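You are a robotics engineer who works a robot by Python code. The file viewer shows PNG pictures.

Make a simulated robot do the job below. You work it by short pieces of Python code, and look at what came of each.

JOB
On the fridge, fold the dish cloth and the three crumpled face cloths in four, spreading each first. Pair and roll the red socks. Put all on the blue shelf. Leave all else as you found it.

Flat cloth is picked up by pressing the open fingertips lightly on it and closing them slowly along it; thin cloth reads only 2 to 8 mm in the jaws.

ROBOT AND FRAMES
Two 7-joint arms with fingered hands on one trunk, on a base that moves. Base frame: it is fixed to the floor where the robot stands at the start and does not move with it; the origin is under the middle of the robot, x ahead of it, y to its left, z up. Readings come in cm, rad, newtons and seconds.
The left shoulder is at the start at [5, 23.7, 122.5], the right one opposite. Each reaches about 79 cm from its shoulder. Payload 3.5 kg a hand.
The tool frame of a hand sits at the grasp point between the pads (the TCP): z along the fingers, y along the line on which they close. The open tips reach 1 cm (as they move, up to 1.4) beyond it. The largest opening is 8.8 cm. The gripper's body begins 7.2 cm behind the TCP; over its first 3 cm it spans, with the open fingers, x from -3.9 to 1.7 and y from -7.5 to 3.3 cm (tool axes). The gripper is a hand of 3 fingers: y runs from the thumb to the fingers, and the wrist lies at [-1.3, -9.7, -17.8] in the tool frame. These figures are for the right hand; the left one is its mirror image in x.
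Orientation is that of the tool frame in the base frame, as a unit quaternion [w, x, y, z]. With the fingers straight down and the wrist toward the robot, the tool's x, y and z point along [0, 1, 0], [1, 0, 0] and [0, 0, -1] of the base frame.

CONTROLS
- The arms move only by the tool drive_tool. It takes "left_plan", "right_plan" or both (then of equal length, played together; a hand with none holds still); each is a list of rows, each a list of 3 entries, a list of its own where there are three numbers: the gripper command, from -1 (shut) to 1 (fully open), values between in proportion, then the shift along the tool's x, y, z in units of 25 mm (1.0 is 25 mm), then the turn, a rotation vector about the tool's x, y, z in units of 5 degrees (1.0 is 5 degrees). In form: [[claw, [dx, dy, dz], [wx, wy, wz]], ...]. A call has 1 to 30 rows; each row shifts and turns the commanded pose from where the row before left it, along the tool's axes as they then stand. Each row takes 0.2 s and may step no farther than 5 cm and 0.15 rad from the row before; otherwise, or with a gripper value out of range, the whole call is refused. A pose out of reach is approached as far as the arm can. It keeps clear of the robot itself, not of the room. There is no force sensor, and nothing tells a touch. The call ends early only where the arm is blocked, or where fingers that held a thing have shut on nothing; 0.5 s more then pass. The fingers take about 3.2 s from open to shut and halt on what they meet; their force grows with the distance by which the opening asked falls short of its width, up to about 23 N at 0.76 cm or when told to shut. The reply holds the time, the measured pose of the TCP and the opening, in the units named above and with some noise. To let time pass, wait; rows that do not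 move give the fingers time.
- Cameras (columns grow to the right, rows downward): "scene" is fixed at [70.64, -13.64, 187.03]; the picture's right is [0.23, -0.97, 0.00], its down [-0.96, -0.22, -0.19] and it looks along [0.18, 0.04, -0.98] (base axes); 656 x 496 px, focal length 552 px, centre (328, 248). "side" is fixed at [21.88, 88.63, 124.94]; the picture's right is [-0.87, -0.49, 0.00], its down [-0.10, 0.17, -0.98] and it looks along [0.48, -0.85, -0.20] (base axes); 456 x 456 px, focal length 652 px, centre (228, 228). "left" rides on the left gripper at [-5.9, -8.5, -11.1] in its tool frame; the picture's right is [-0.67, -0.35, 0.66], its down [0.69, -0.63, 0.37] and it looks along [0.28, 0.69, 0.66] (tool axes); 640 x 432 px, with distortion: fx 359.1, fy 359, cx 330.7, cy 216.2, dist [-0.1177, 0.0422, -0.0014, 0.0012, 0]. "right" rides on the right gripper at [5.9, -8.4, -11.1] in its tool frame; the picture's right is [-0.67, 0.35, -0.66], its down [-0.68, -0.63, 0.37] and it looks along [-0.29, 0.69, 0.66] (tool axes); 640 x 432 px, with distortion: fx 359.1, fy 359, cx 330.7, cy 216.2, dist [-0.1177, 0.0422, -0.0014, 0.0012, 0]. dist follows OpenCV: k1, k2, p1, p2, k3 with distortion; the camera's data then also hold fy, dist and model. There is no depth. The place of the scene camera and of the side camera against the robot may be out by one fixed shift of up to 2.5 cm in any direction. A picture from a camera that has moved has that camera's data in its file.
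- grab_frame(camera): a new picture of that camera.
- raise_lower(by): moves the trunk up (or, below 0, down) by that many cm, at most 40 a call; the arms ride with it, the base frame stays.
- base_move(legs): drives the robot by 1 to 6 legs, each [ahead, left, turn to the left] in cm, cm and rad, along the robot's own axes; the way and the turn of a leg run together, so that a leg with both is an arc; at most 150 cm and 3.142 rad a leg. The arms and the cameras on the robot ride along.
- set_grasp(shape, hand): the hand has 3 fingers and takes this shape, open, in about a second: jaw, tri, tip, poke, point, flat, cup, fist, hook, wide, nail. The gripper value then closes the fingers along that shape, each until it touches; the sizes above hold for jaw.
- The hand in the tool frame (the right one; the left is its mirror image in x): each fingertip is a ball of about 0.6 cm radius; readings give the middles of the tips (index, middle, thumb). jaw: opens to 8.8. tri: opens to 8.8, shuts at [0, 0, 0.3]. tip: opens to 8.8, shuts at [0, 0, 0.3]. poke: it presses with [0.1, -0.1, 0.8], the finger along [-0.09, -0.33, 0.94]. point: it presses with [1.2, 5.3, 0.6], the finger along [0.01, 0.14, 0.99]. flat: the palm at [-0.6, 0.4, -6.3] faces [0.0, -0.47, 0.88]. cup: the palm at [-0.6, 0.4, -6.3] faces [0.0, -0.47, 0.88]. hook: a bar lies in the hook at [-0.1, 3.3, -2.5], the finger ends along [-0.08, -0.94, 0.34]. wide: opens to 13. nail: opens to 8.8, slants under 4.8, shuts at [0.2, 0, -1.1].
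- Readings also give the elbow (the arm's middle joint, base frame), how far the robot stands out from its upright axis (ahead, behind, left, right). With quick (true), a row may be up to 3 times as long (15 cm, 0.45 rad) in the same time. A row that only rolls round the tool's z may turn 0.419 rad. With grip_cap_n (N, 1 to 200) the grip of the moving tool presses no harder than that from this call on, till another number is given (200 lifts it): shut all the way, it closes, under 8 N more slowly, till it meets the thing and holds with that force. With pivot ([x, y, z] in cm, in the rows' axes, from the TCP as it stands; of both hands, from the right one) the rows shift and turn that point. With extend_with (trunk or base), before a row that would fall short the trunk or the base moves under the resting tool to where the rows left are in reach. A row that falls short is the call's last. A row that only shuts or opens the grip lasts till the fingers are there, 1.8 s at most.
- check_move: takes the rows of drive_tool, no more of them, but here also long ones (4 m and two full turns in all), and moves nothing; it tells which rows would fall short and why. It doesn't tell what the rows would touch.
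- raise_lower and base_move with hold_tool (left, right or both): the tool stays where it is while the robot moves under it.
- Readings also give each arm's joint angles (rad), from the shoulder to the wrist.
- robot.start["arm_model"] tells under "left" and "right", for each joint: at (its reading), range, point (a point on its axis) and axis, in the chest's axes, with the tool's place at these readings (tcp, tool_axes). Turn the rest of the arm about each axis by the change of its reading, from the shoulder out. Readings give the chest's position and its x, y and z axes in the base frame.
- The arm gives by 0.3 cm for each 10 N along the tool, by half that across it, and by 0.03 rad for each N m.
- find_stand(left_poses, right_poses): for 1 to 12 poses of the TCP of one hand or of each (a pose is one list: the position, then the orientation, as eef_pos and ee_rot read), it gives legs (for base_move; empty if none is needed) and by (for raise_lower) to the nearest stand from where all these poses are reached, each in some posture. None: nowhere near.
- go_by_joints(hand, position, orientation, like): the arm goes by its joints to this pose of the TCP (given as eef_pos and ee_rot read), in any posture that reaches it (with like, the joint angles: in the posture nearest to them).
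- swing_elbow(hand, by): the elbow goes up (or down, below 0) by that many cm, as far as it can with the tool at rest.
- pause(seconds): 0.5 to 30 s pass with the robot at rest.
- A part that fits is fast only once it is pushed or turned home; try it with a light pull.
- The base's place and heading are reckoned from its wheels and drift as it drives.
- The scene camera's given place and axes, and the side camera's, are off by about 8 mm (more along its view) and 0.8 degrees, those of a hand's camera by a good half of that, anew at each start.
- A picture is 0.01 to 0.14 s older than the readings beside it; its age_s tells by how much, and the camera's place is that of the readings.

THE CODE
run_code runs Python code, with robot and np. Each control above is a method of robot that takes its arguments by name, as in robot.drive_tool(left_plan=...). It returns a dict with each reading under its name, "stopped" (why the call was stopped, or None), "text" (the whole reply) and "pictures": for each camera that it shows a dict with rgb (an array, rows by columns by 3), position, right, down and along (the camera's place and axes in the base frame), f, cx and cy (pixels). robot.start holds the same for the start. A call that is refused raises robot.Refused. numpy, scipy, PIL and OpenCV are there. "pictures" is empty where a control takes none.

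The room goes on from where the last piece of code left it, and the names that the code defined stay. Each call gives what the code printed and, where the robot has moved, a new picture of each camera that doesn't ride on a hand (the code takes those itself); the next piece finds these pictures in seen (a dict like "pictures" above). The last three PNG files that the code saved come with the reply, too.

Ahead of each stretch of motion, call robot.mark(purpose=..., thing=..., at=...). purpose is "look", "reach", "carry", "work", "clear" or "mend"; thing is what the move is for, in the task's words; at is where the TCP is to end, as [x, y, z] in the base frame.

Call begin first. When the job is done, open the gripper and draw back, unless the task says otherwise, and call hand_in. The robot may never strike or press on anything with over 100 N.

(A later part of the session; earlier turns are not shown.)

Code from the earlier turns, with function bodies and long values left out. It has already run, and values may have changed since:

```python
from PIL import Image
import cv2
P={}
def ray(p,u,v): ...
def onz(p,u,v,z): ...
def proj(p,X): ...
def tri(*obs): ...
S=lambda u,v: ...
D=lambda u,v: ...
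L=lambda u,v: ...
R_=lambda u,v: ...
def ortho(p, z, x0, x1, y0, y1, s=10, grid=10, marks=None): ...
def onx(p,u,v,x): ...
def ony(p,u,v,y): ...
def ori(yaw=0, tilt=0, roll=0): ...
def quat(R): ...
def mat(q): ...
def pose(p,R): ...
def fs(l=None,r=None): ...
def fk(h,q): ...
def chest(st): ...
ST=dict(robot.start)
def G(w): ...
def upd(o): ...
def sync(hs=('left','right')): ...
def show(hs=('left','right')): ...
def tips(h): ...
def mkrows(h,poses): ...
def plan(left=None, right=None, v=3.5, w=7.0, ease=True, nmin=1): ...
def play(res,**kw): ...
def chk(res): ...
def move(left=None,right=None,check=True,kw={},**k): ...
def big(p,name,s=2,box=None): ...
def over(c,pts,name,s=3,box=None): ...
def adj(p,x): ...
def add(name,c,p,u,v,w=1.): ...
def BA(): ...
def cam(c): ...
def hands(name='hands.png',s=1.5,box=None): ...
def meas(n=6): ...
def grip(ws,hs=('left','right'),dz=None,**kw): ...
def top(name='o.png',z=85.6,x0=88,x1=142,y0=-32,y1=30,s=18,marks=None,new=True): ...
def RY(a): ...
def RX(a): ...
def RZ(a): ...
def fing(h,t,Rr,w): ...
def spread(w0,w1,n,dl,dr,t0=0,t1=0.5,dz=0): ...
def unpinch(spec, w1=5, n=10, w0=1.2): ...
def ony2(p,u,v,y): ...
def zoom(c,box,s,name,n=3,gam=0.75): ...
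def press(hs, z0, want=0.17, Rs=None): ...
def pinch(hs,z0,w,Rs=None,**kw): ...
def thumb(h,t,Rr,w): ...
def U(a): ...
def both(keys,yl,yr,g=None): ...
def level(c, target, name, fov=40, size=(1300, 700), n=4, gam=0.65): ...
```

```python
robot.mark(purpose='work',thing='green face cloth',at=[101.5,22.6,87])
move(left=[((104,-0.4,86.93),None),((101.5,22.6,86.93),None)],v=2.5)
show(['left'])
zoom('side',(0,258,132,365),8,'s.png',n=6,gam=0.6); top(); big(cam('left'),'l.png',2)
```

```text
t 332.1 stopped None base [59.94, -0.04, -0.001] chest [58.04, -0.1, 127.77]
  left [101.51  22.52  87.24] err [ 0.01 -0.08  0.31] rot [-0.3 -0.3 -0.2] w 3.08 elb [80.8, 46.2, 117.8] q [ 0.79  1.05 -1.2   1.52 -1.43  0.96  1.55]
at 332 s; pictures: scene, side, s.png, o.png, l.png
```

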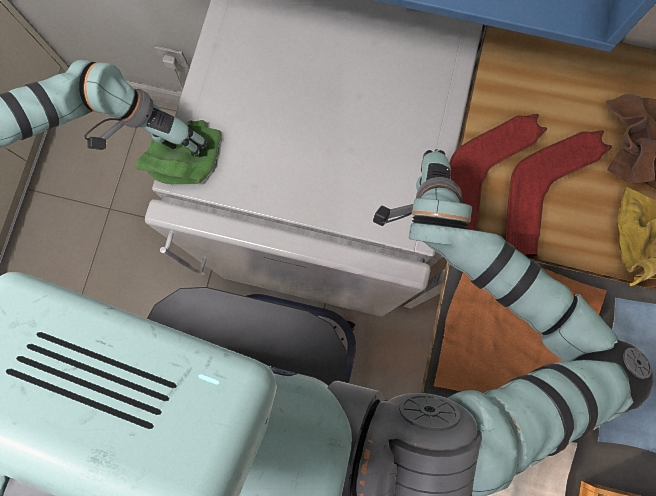

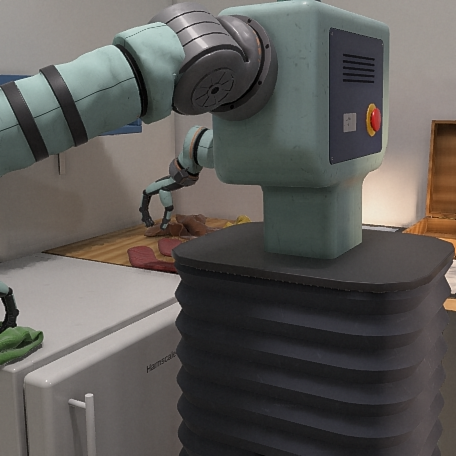

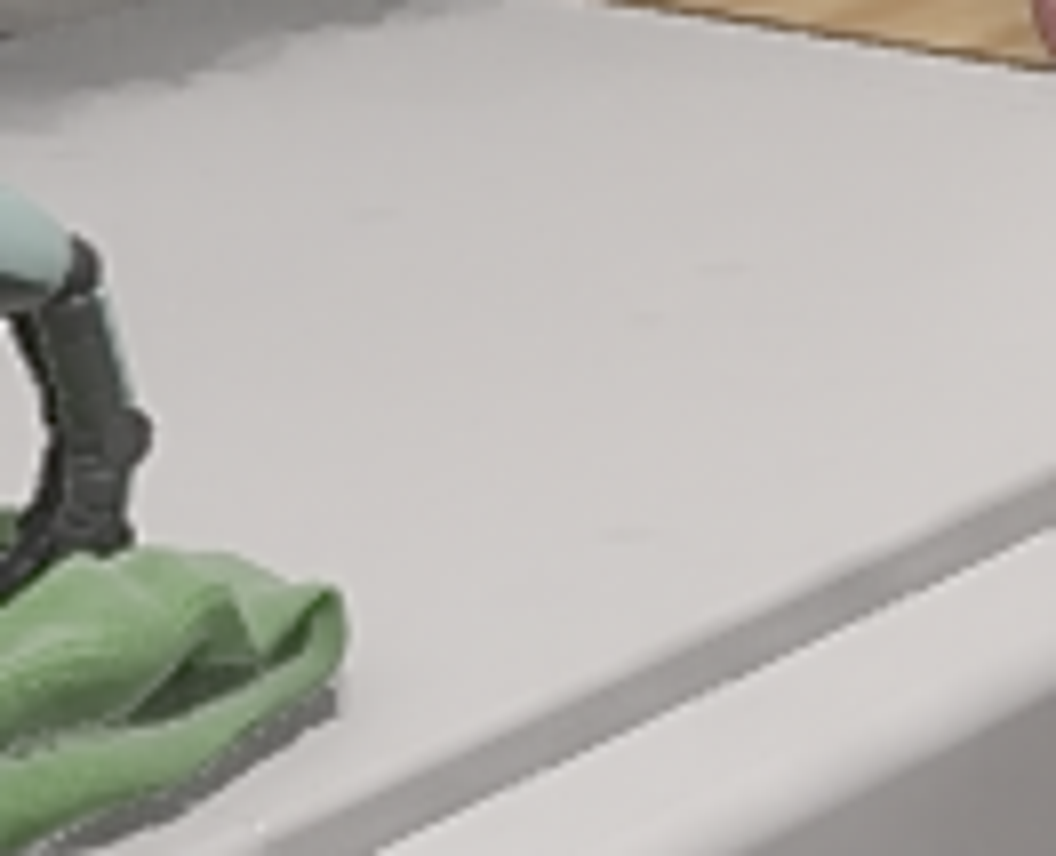

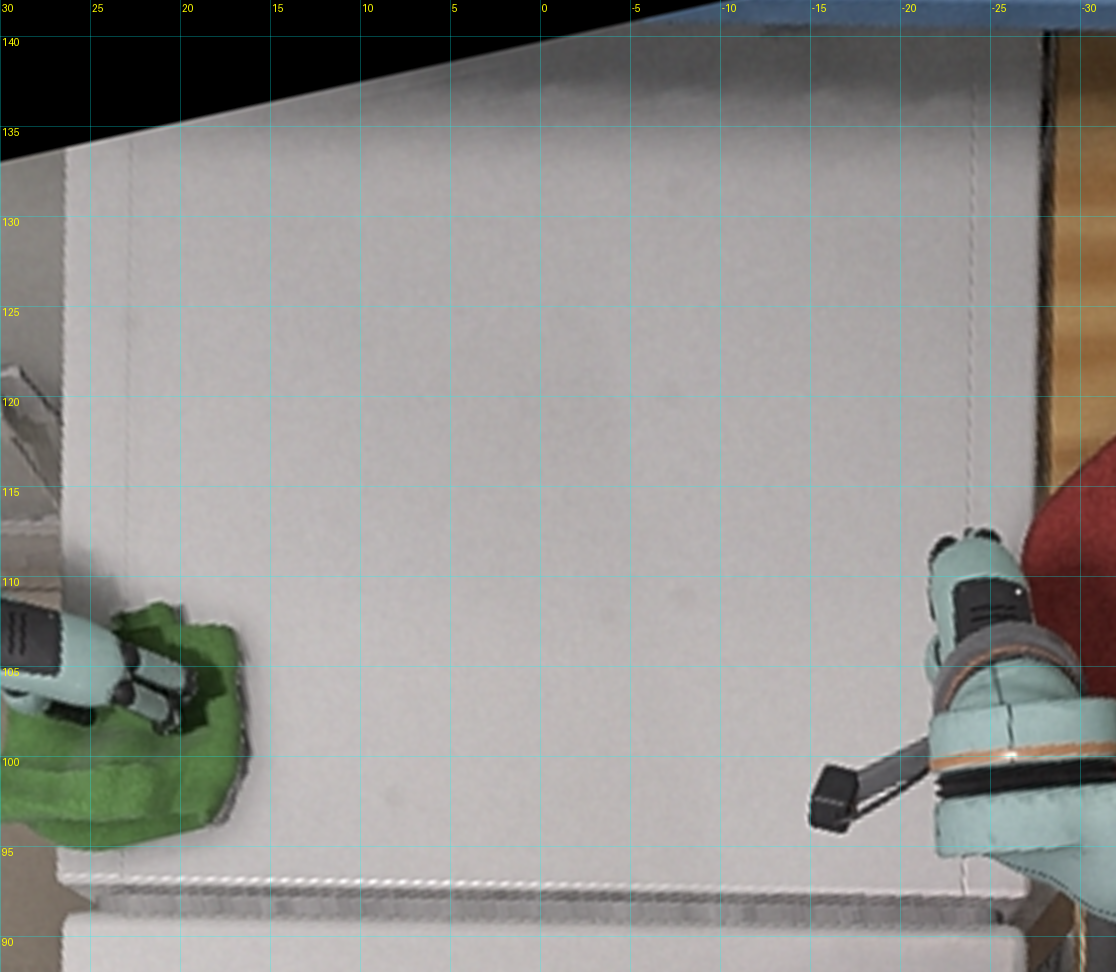

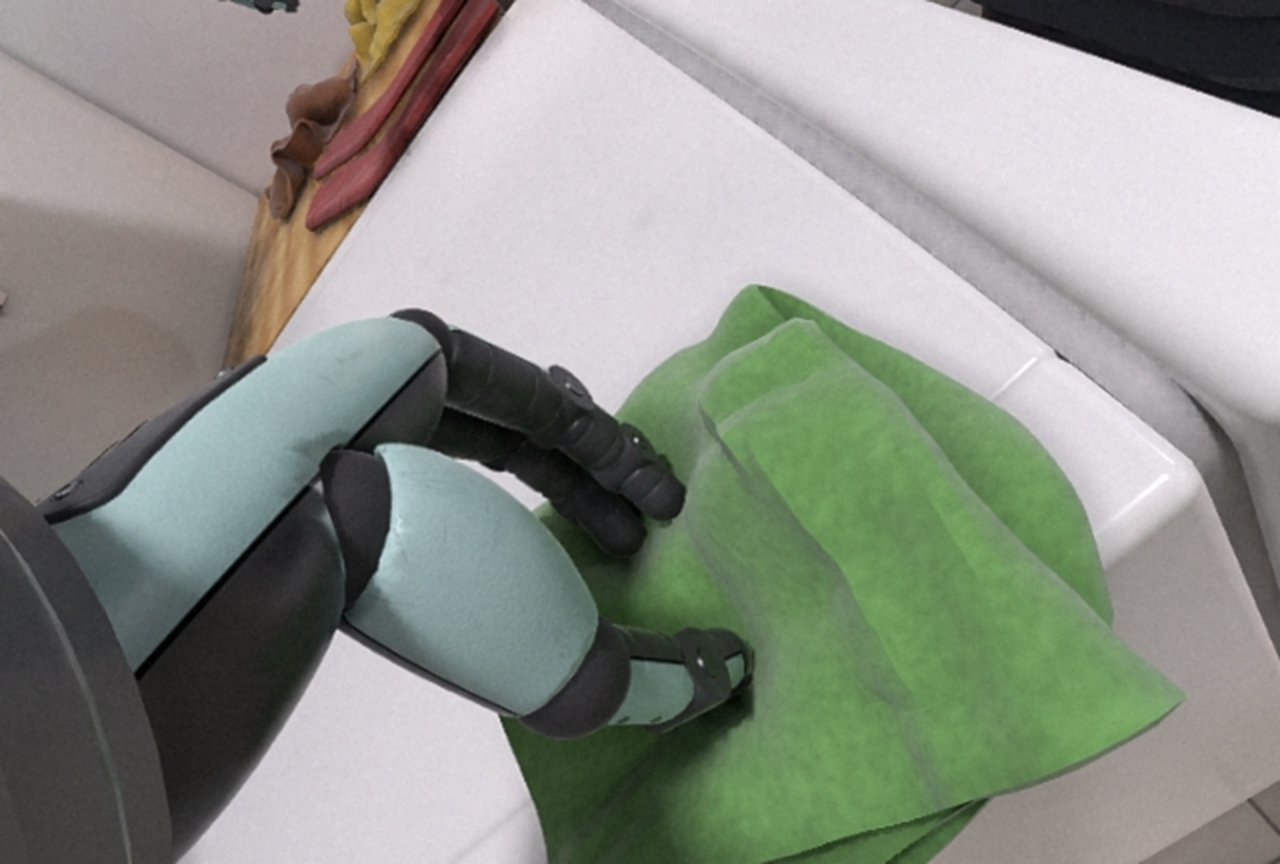

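```python
print(onz(P['scene'],62,88,0),onz(P['scene'],5,270,0))
zoom('scene',(0,0,240,320),4,'z.png')
for yaw,y in [(-90,33.5),(-80,33.5),(-70,33.5)]:
    res=plan(left=[((101.5,23.5,90.5),ori(-90,5)),((101.5,31,90.5),ori(yaw,30)),((101.5,y,86.5),ori(yaw,42))])
    print(yaw,chk(res))
```

```text
[141.66 103.67   0.  ] [ 73.56 101.84   0.  ]
left hand would fall short: row 8 (row 8: the arm is stretched; short by 0.9 cm and 0.035 rad; the last pose is in reach with the trunk moved by -10.0 cm; with extend_with the robot looks for a place from which the rows are in reach)
left fingertips at the last pose, as now bent (base frame): [[101.1, 31.8, 87.7], [102.5, 31.8, 87.8], [101.7, 35.1, 84.9]]
-90 False
-80 True
-70 True
at 332 s; pictures: scene, side, z.png
```

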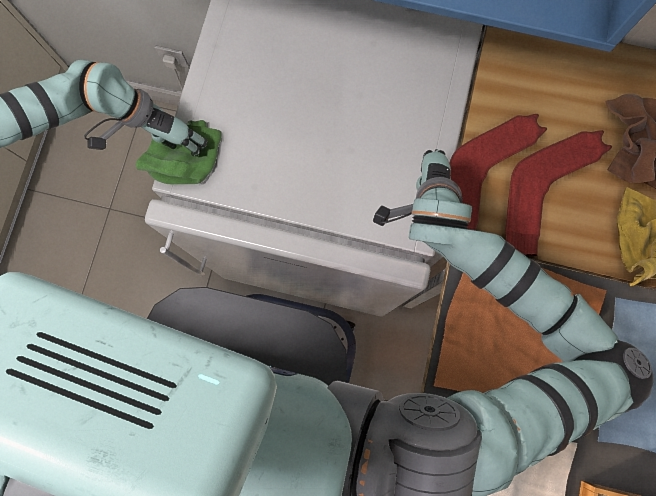

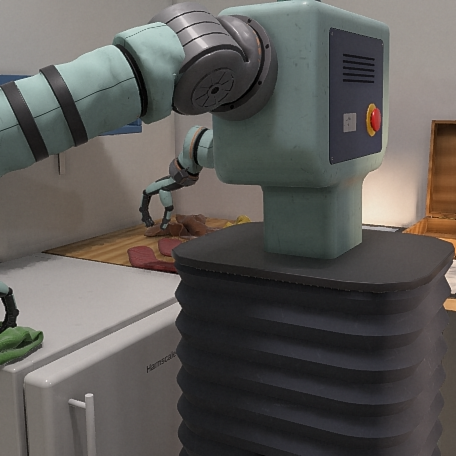

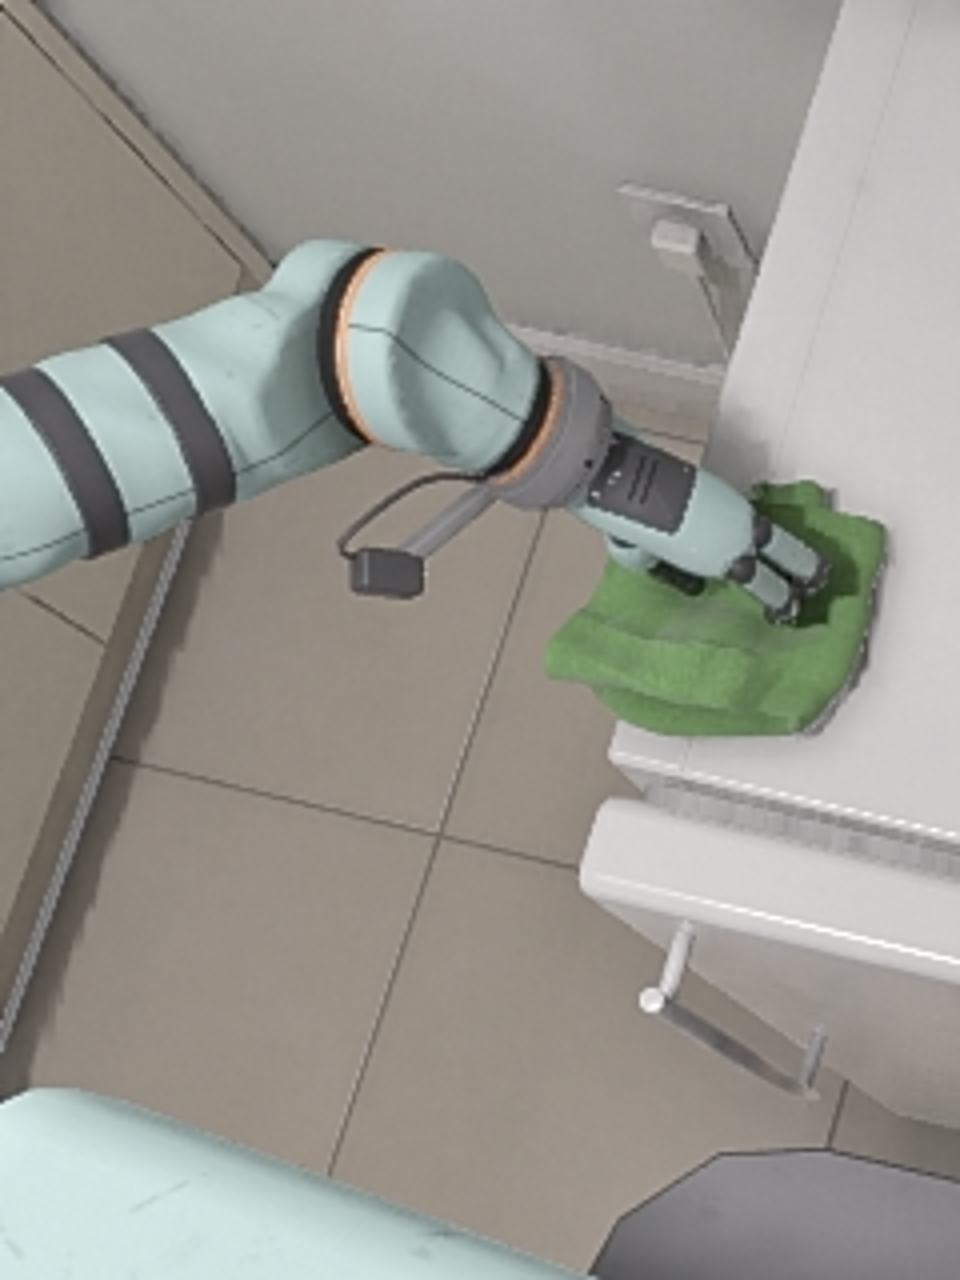

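```python
robot.mark(purpose='reach',thing='green face cloth',at=[101.3,34,85.7])
move(left=[((101.5,22.9,89.5),ori(-90,2)),((101.4,28,91.5),ori(-86,25),G(5)),((101.2,34,90.2),ori(-82,45),G(5))],v=3,w=7)
upd(robot.raise_lower(by=-4.5)); sync(); show()
level('left',(101.5,29,85.8),'l.png',fov=70,size=(1300,800)); top(x0=88,x1=118,y0=10,y1=42,s=28)
```

```text
t 336.1 stopped None base [59.94, -0.04, -0.001] chest [58.92, 0.03, 123.19]
  left [101.16  34.1   85.78] err [0. 0. 0.] rot [0. 0. 0.] w 5.2 elb [77.1, 46.4, 108.1] q [ 0.53  0.98 -0.89  0.82 -0.87  1.85  0.38]
  right [101.99 -21.89  92.79] err [0. 0. 0.] rot [0. 0. 0.] w 2.34 elb [72.8, -45.0, 103.5] q [ 0.32  0.84 -0.53  2.26  0.82 -1.69  1.44]
at 336 s; pictures: scene, side, l.png, o.png
```

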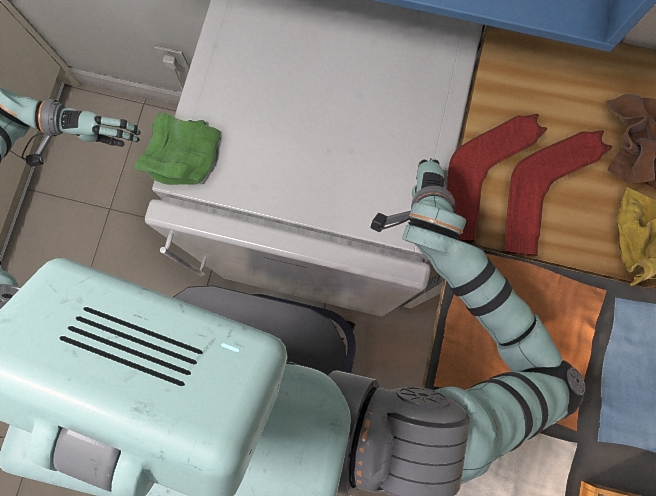

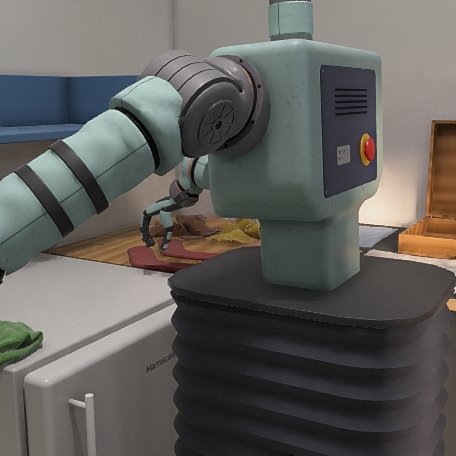

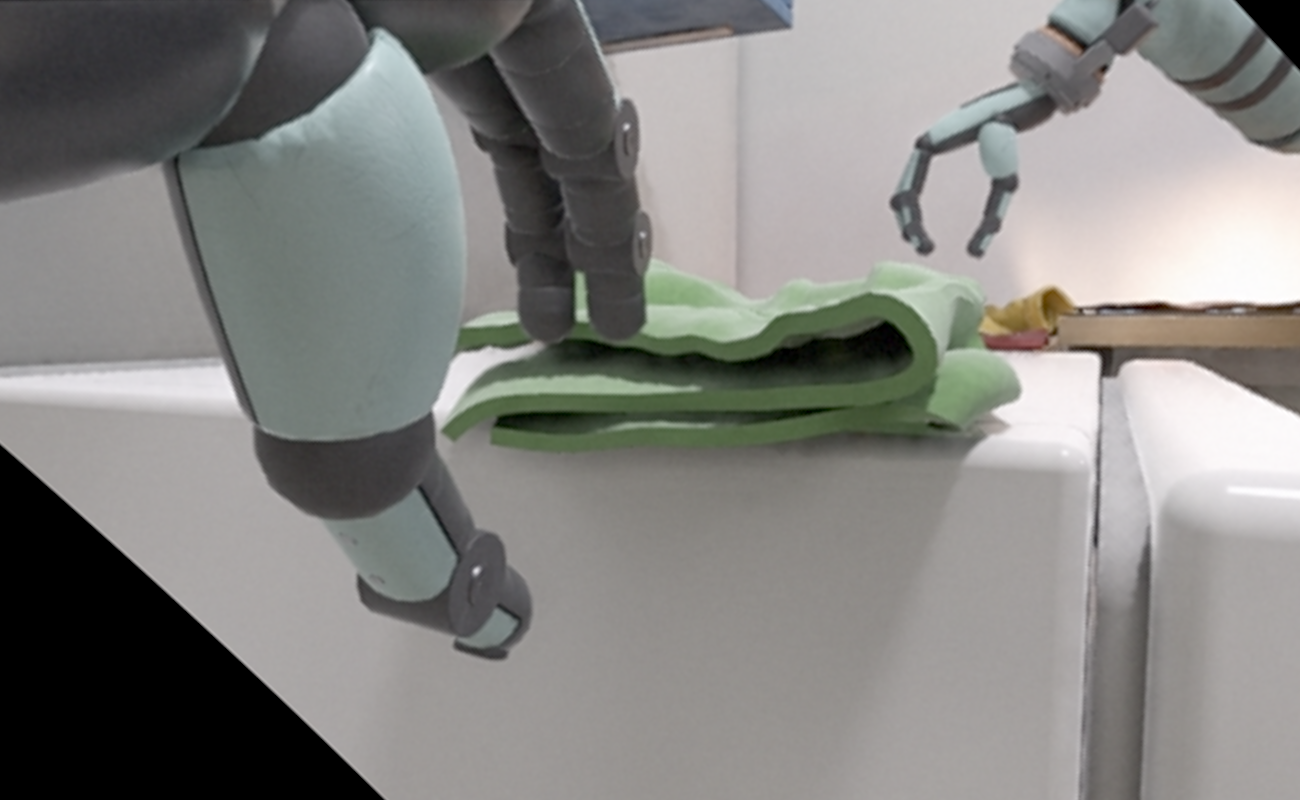

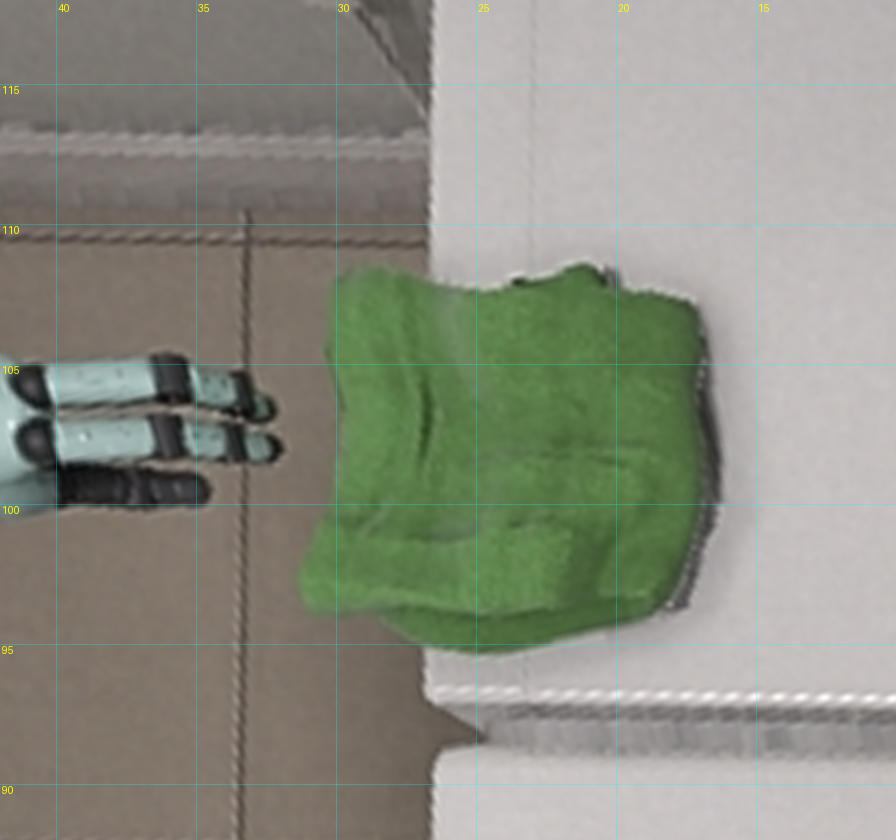

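```python
robot.mark(purpose='look',thing='green face cloth',at=[101.2,33.4,84.2])
move(left=[((101.2,33.4,84.2),ori(-72,53))],v=1.5,w=5); show(['left'])
print(cam('left')['position'])
level('left',(101.5,29,85.8),'l.png',fov=60,size=(1400,800))
```

```text
t 337.5 stopped None base [59.94, -0.04, -0.001] chest [58.96, 0.01, 123.2]
  left [101.32  33.43  84.24] err [0.12 0.03 0.04] rot [0.2 0.1 0.1] w 5.2 elb [74.9, 45.7, 105.5] q [ 0.42  0.92 -0.79  0.8  -0.72  1.78  0.36]
[91.09 44.94 84.32]
at 337 s; pictures: scene, side, l.png
```

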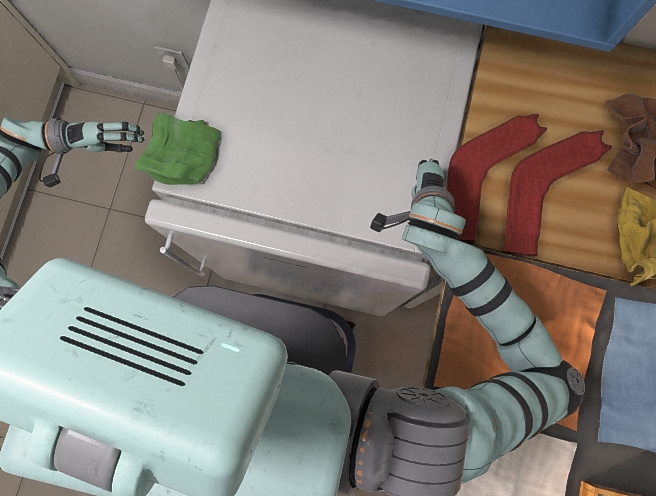

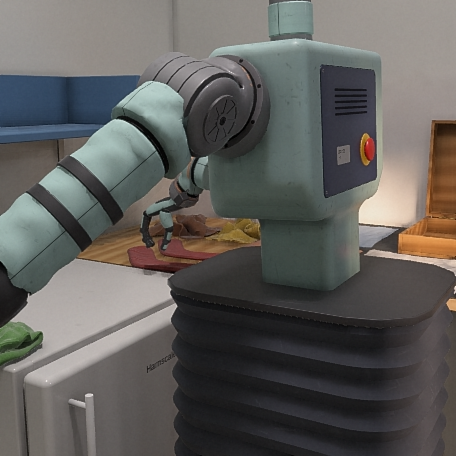

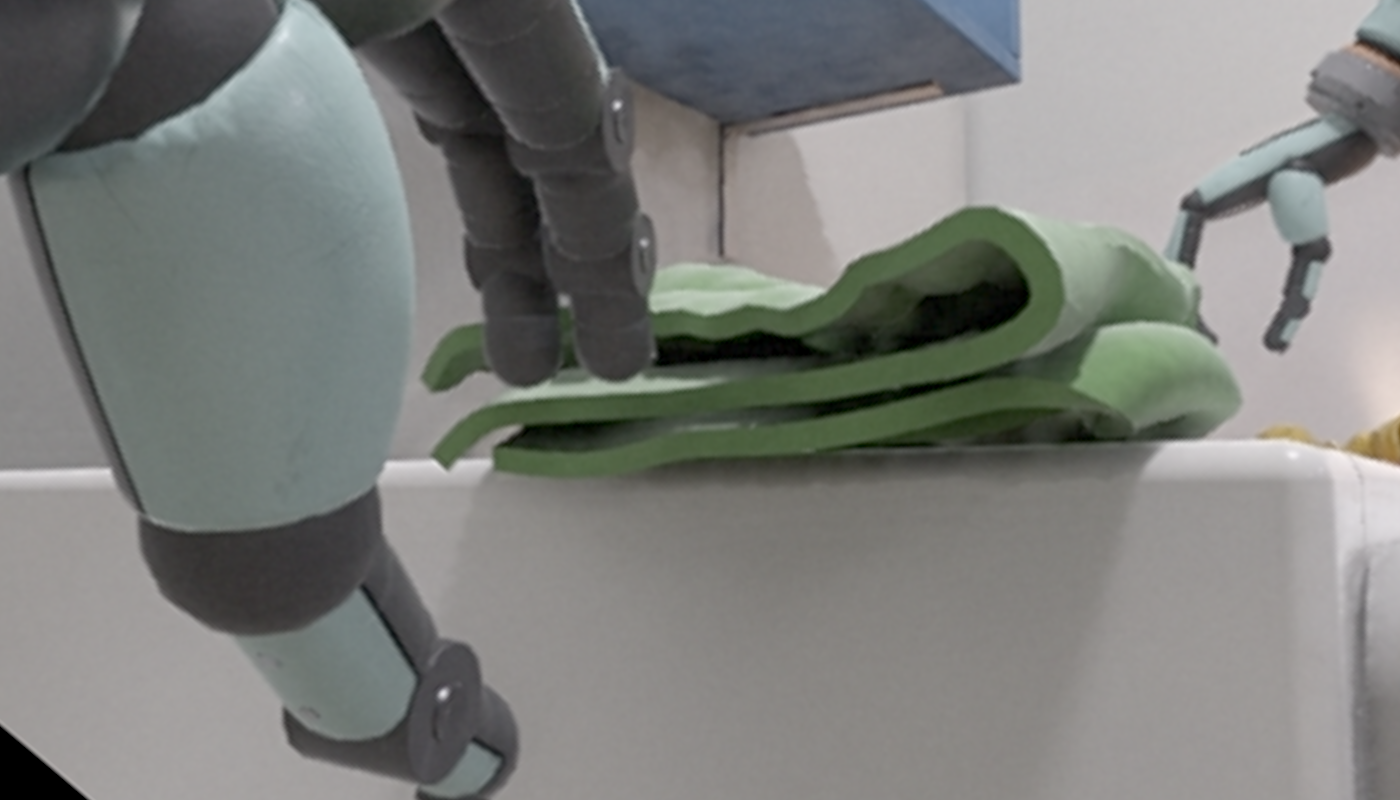

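```python
def lray(c,target,fov,size,u,v):
    c=np.array(c,float); a=np.array(target,float)-c; a/=np.linalg.norm(a)
    r=np.cross(a,[0,0,1]); r/=np.linalg.norm(r); d=np.cross(a,r); f=size[0]/2/np.tan(np.radians(fov/2))
    w=a+(u-size[0]/2)/f*r+(v-size[1]/2)/f*d; return c,w/np.linalg.norm(w)
def meet(*rays):
    A=sum(np.eye(3)-np.outer(d,d) for c,d in rays); b=sum((np.eye(3)-np.outer(d,d))@c for c,d in rays)
    X=np.linalg.solve(A,b); return X,[round(float(np.linalg.norm(np.cross(X-c,d))),2) for c,d in rays]
c2=P['left']['position']; off=mat(ST['left_ee_rot']).T@(c2-np.array(ST['left_eef_pos']))
c1=np.array([101.16,34.1,85.78])+ori(-82,45)@off
print(c1,c2)
T=(101.5,29,85.8)
for nm,a,b in [('tube',(935,355),(1060,290)),('3far',(492,440),(495,465)),('2far',(450,437),(445,465)),('3near',(940,425),(1125,430)),('dip',(745,358),(790,335)),('tubetop',(875,293),(985,208))]:
    print(nm,*meet(lray(c1,T,70,(1300,800),*a),lray(c2,T,60,(1400,800),*b)))
# third layer's edge by its height in both views
for u2,v2 in [(700,447),(850,432),(950,400),(1020,390),(1080,402)]:
    c,d=lray(c2,T,60,(1400,800),u2,v2)
    out=[]
    for y in [27,28,29,30]:
        X=c+d*(y-c[1])/d[1]
        a=np.array(T)-c1; a/=np.linalg.norm(a); r=np.cross(a,[0,0,1]); r/=np.linalg.norm(r); dd=np.cross(a,r); f=650/np.tan(np.radians(35)); w=X-c1
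        out.append((y,round(X[0],1),round(X[2],2),int(650+f*(w@r)/(w@a)),int(400+f*(w@dd)/(w@a))))
    print(u2,v2,[tuple(float(z) for z in o) for o in out])
```

```text
[93.14 47.09 87.78] [91.09 44.94 84.32]
tube [95.52 29.8  86.91] [0.04, 0.04]
3far [105.04  29.83  84.82] [0.01, 0.01]
2far [106.16  29.87  84.83] [0.01, 0.01]
3near [95.79 26.04 85.26] [0.07, 0.07]
dip [99.14 30.05 86.68] [0.19, 0.19]
tubetop [96.58 29.71 88.07] [0.03, 0.03]
700 447 [(27.0, 102.8, 85.15, 635.0, 416.0), (28.0, 102.2, 85.11, 642.0, 425.0), (29.0, 101.5, 85.06, 650.0, 434.0), (30.0, 100.8, 85.01, 658.0, 444.0)]
850 432 [(27.0, 99.9, 85.34, 751.0, 415.0), (28.0, 99.4, 85.28, 758.0, 423.0), (29.0, 98.9, 85.22, 765.0, 433.0), (30.0, 98.4, 85.17, 773.0, 444.0)]
950 400 [(27.0, 98.1, 85.79, 826.0, 398.0), (28.0, 97.8, 85.71, 833.0, 407.0), (29.0, 97.4, 85.62, 840.0, 417.0), (30.0, 97.0, 85.54, 848.0, 428.0)]
1020 390 [(27.0, 97.0, 85.89, 877.0, 396.0), (28.0, 96.7, 85.8, 884.0, 405.0), (29.0, 96.4, 85.72, 891.0, 415.0), (30.0, 96.0, 85.63, 900.0, 426.0)]
1080 402 [(27.0, 96.1, 85.67, 920.0, 408.0), (28.0, 95.9, 85.6, 926.0, 417.0), (29.0, 95.6, 85.52, 934.0, 427.0), (30.0, 95.3, 85.45, 942.0, 439.0)]
at 337 s; pictures: none, as the robot has not moved
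```

```python
robot.mark(purpose='mend',thing='green face cloth',at=[97,28,89])
Rc=ori(-86,56)
move(left=[thumb('left',(99,34.3,83.8),ori(-79,55),5),thumb('left',(97,30.6,84.2),Rc,5),thumb('left',(96.9,29.75,85.2),Rc,5),thumb('left',(96.9,29.6,86.6),Rc,5)],v=1.2,w=4)
show(['left']); print(tips('left'))
level('left',(100,29,86.3),'l.png',fov=65,size=(1400,800))
```

```text
t 339.9 stopped None base [59.94, -0.04, -0.001] chest [58.96, 0.01, 123.2]
  left [97.12 27.92 89.23] err [ 0.11 -0.06 -0.04] rot [0.3 0.3 0.2] w 5.2 elb [73.1, 48.2, 107.8] q [ 0.37  1.04 -0.8   1.19 -0.73  1.72  0.46]
[[96.8  25.84 91.6 ]
 [98.21 25.92 91.67]
 [96.93 29.5  86.43]]
at 340 s; pictures: scene, side, l.png
```

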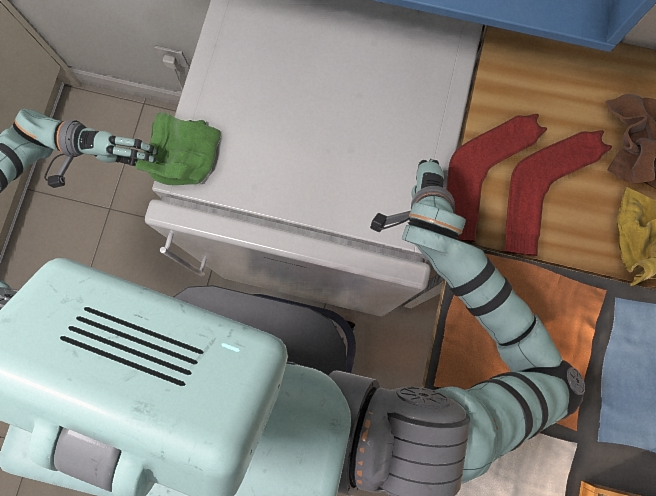

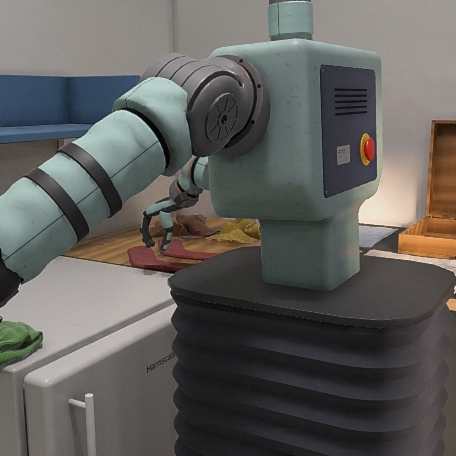

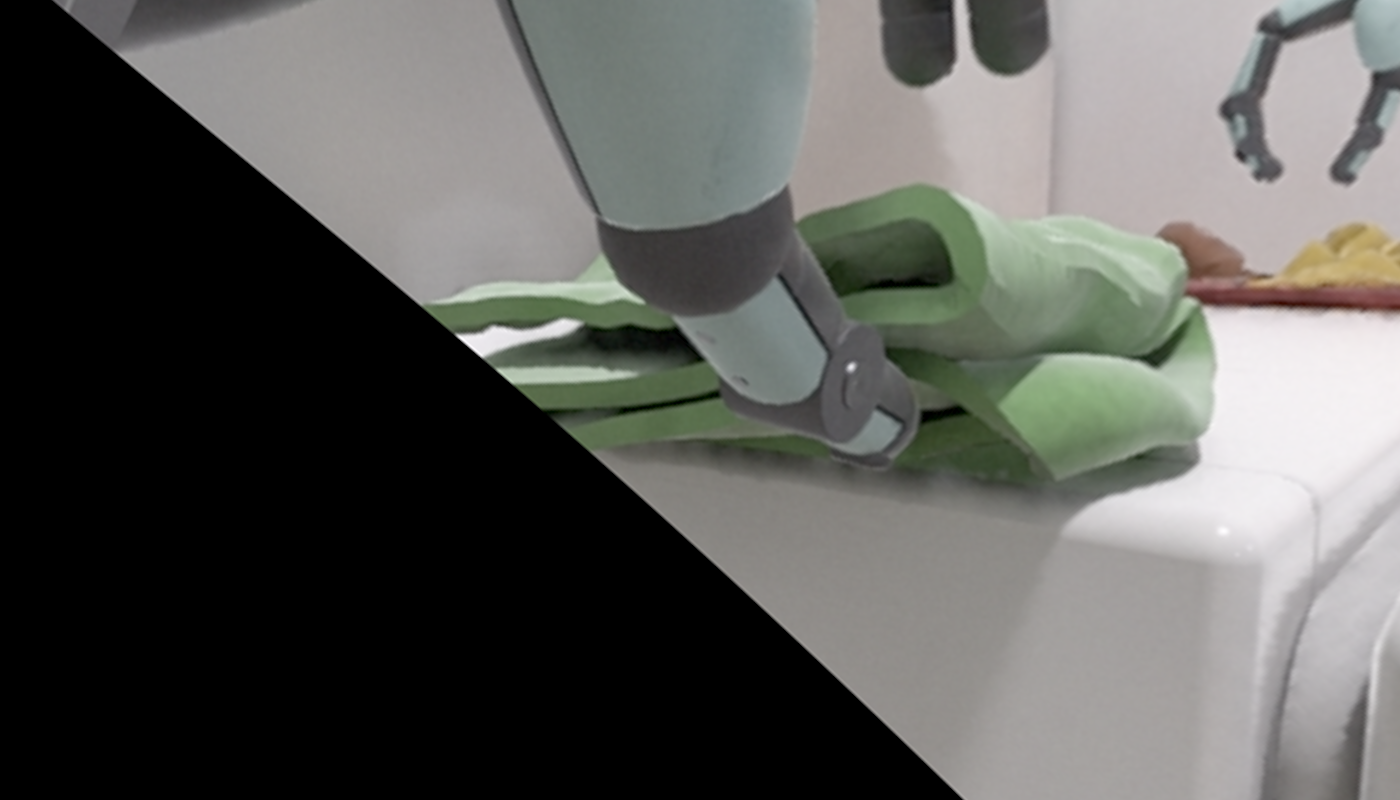

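```python
move(left=[thumb('left',(97.1,29.6,87.9),Rc,5)],v=0.7)
show(['left']); print(tips('left'))
level('left',(99,29,86.8),'l.png',fov=60,size=(1400,800))
```

```text
t 341.0 stopped None base [59.94, -0.04, -0.001] chest [58.95, 0.01, 123.2]
  left [97.35 27.94 90.57] err [ 0.14 -0.04 -0.  ] rot [0.3 0.3 0.4] w 5.2 elb [72.9, 48.7, 108.5] q [ 0.37  1.07 -0.79  1.24 -0.71  1.7   0.49]
[[97.03 25.86 92.94]
 [98.45 25.95 93.01]
 [97.16 29.52 87.77]]
at 341 s; pictures: scene, side, l.png
```

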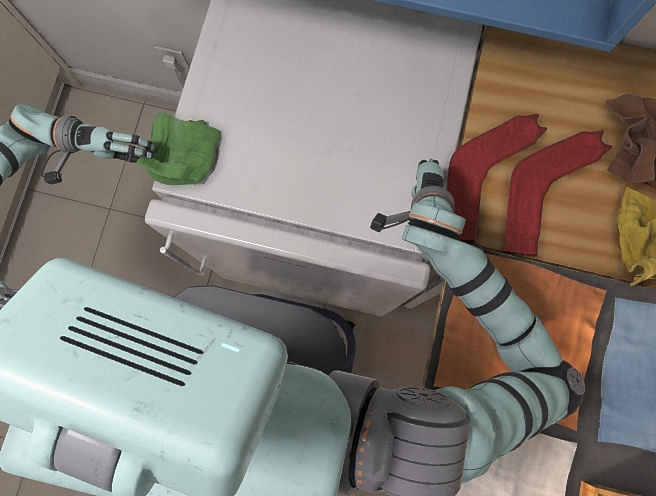

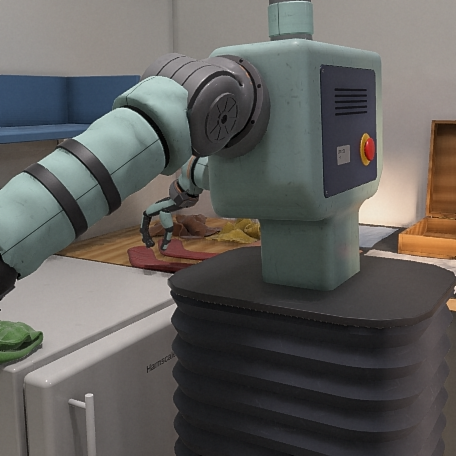

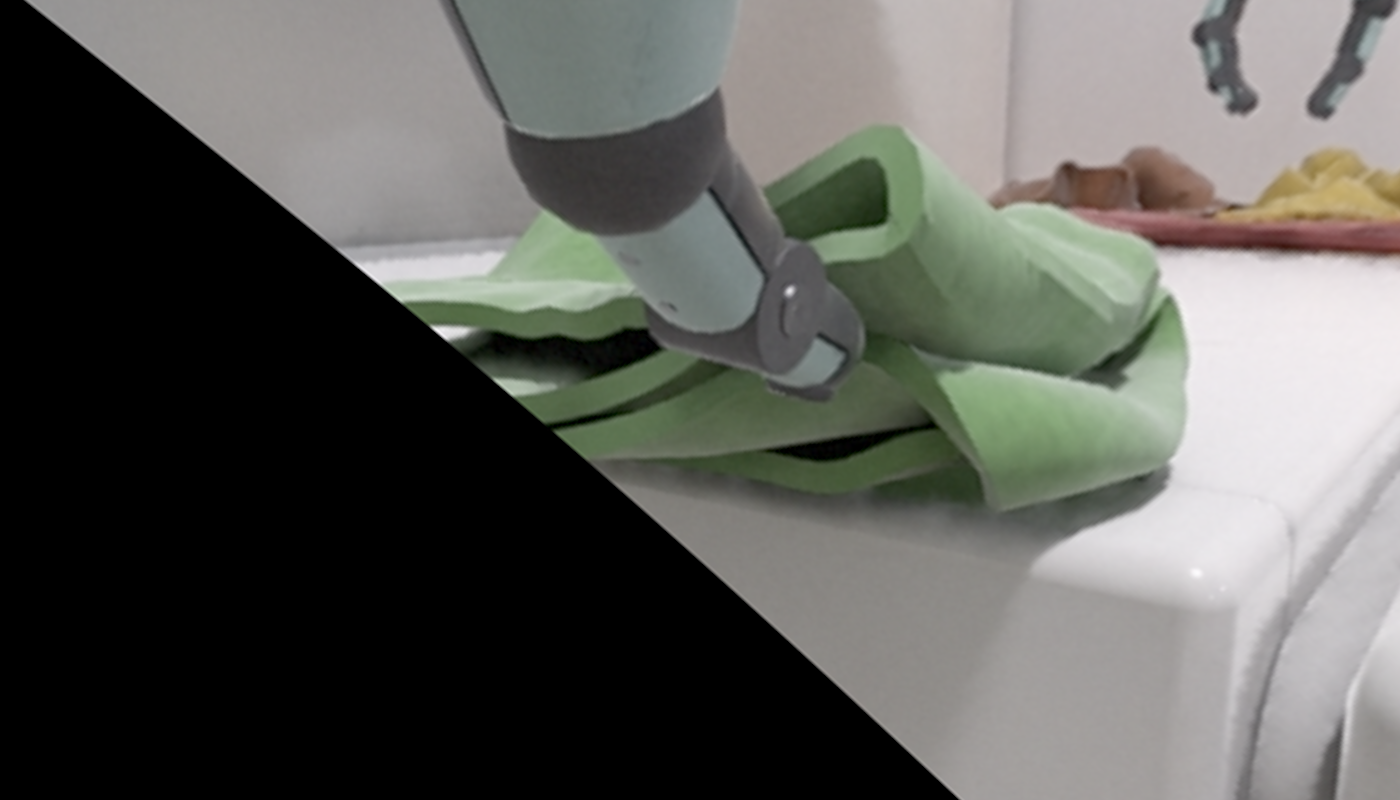

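```python
move(left=[thumb('left',(97.3,29.8,88.9),Rc,5)],v=0.7)
show(['left']); print(tips('left'))
level('left',(99,29,87.3),'l.png',fov=60,size=(1400,800))
```

```text
t 342.1 stopped None base [59.94, -0.04, -0.001] chest [58.95, 0.01, 123.2]
  left [97.49 28.13 91.61] err [ 0.08 -0.05  0.04] rot [0.3 0.3 0.2] w 5.2 elb [72.8, 49.1, 109.1] q [ 0.37  1.09 -0.78  1.26 -0.7   1.69  0.51]
[[97.17 26.05 93.98]
 [98.58 26.13 94.05]
 [97.3  29.71 88.81]]
at 342 s; pictures: scene, side, l.png
```

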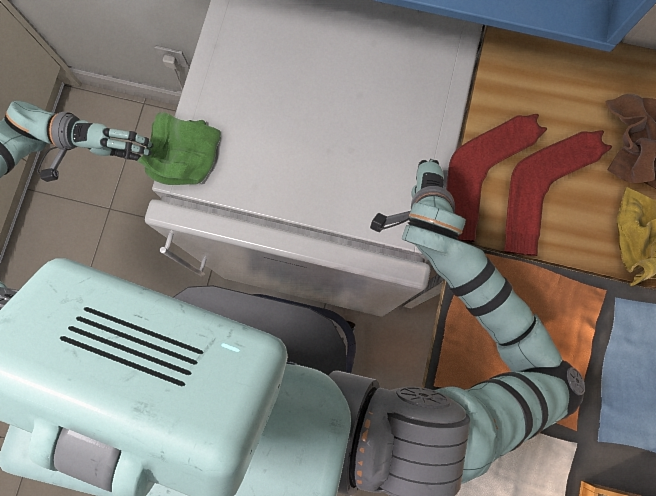

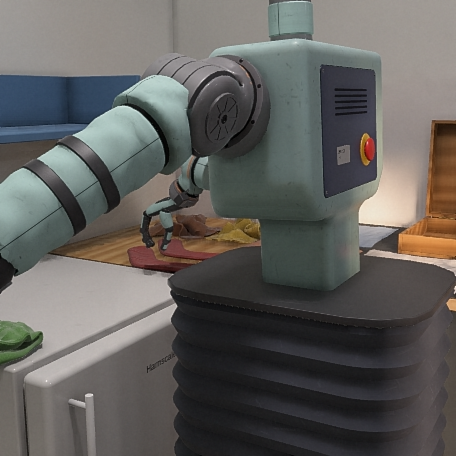

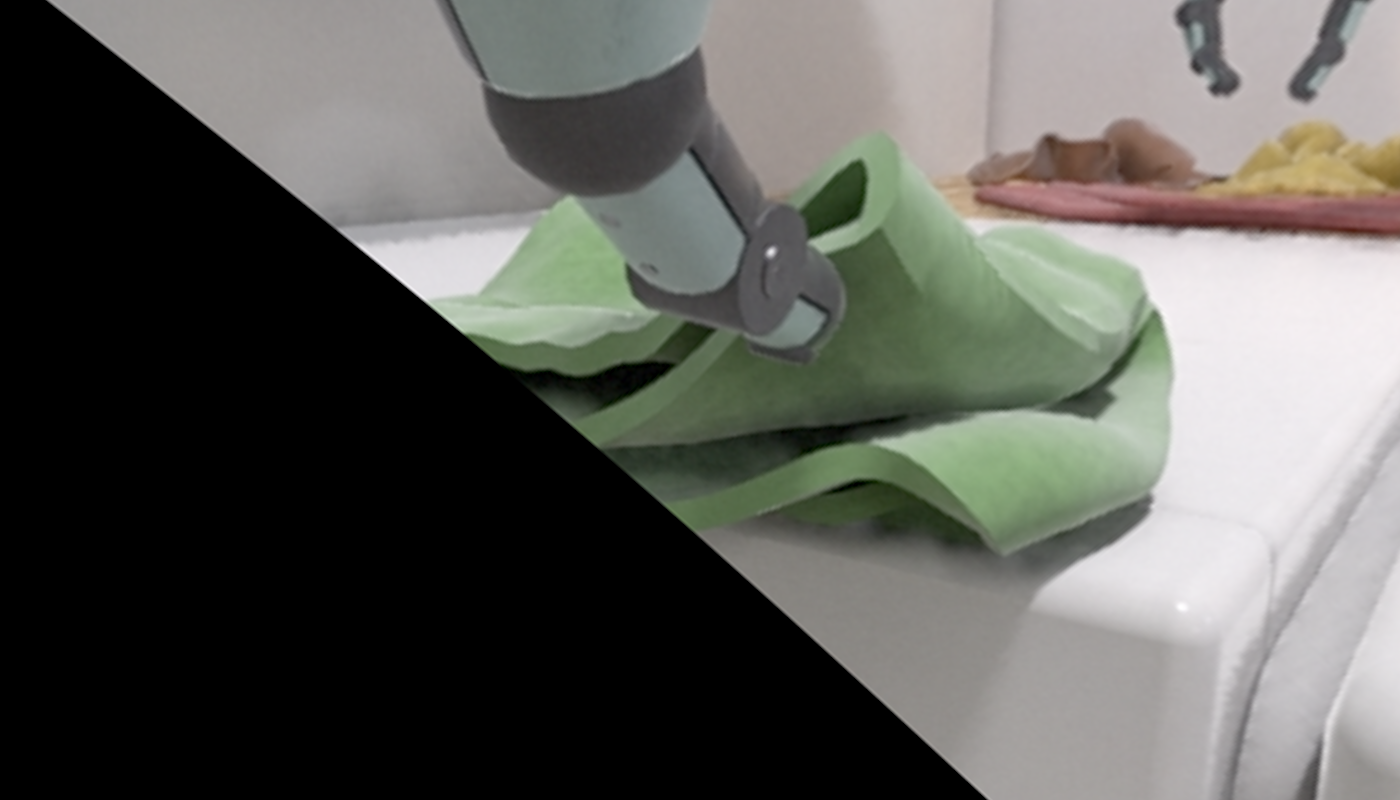

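```python
move(left=[thumb('left',(97.5,29.3,87.3),Rc,5),thumb('left',(98.3,28.1,86.8),Rc,5),thumb('left',(101.5,27.6,86.6),ori(-88,56),5)],v=1.2)
show(['left']); print(tips('left'))
level('left',(100,28,86.8),'l.png',fov=65,size=(1400,800)); top(x0=88,x1=118,y0=10,y1=42,s=28)
```

```text
t 344.0 stopped None base [59.94, -0.04, -0.001] chest [58.97, -0.01, 123.2]
  left [101.67  25.97  89.27] err [ 0.11 -0.01 -0.  ] rot [0.  0.4 0.5] w 5.2 elb [77.7, 45.1, 106.8] q [ 0.54  0.92 -0.86  0.99 -0.8   1.81  0.46]
[[101.29  23.91  91.65]
 [102.71  23.95  91.72]
 [101.53  27.51  86.49]]
at 344 s; pictures: scene, side, l.png, o.png
```

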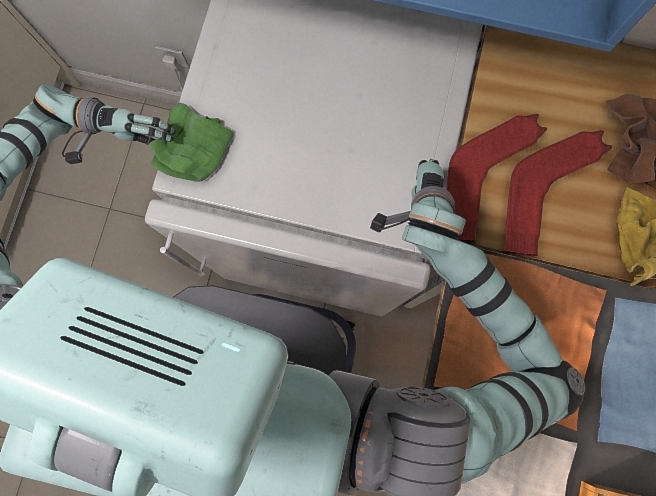

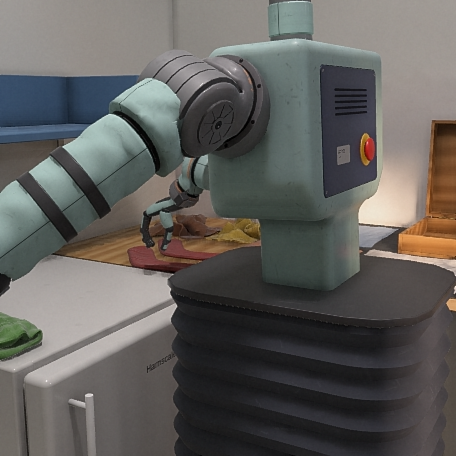

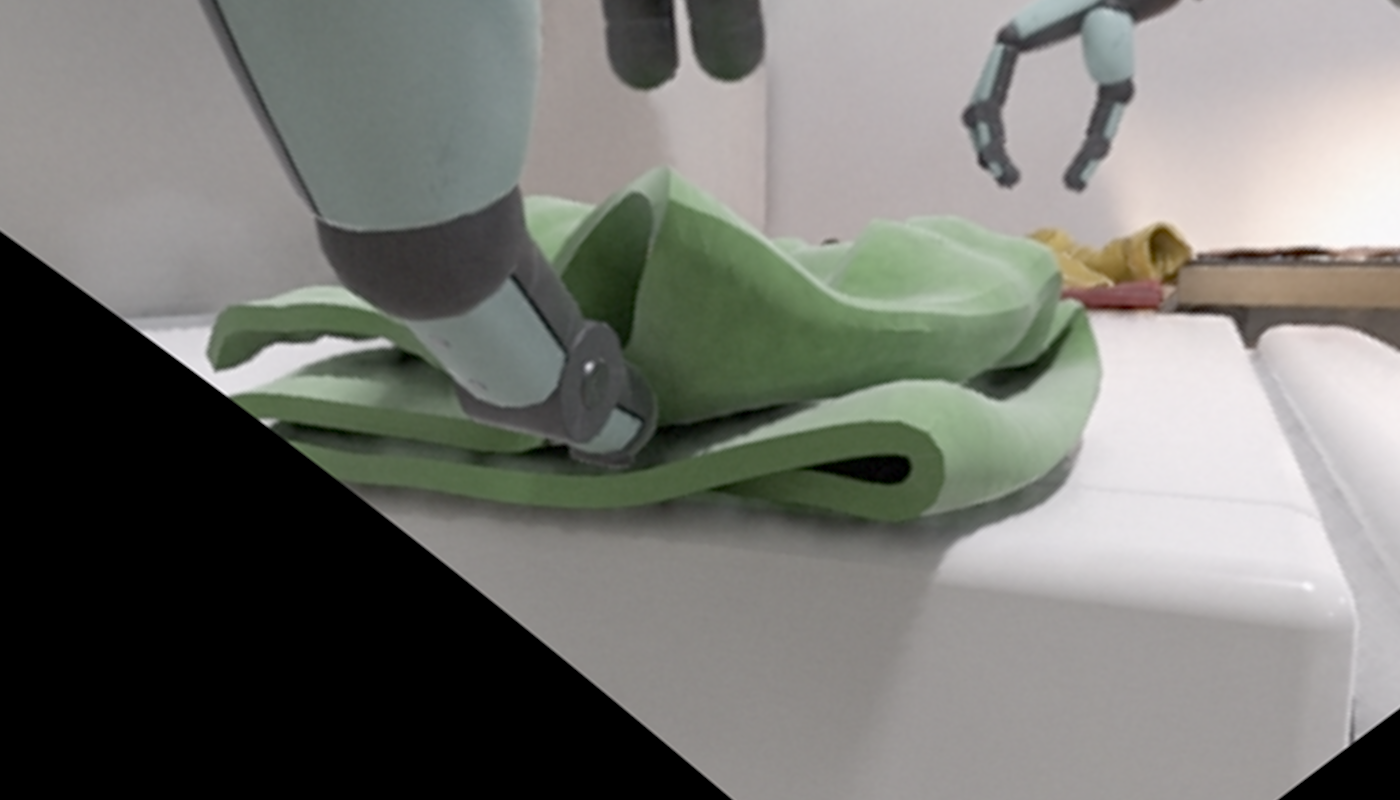

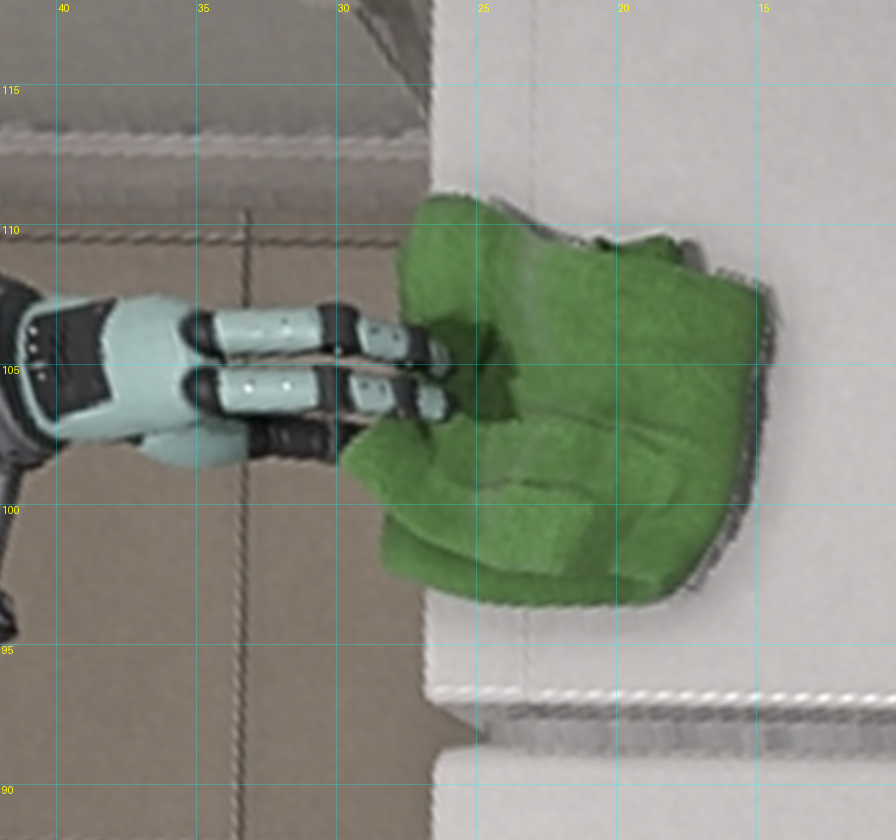

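```python
move(left=[thumb('left',(99,28.6,86.7),Rc,5),thumb('left',(98.6,30.3,86.5),Rc,5),thumb('left',(99,32.2,85.3),Rc,5),thumb('left',(100,34.5,85.3),ori(-82,50),5)],v=1.2)
show(['left']); print(tips('left'))
level('left',(102,27,86.3),'l.png',fov=60,size=(1400,800)); top(x0=88,x1=118,y0=10,y1=42,s=28)
```

```text
t 346.4 stopped None base [59.94, -0.04, -0.001] chest [58.98, 0.01, 123.2]
  left [100.35  32.62  87.81] err [ 0.09 -0.01  0.02] rot [-0.1  0.  -0. ] w 5.2 elb [75.5, 47.4, 108.2] q [ 0.47  1.02 -0.84  0.95 -0.81  1.82  0.42]
[[100.18  30.3   89.96]
 [101.59  30.47  90.04]
 [100.05  34.42  85.2 ]]
at 346 s; pictures: scene, side, l.png, o.png
```

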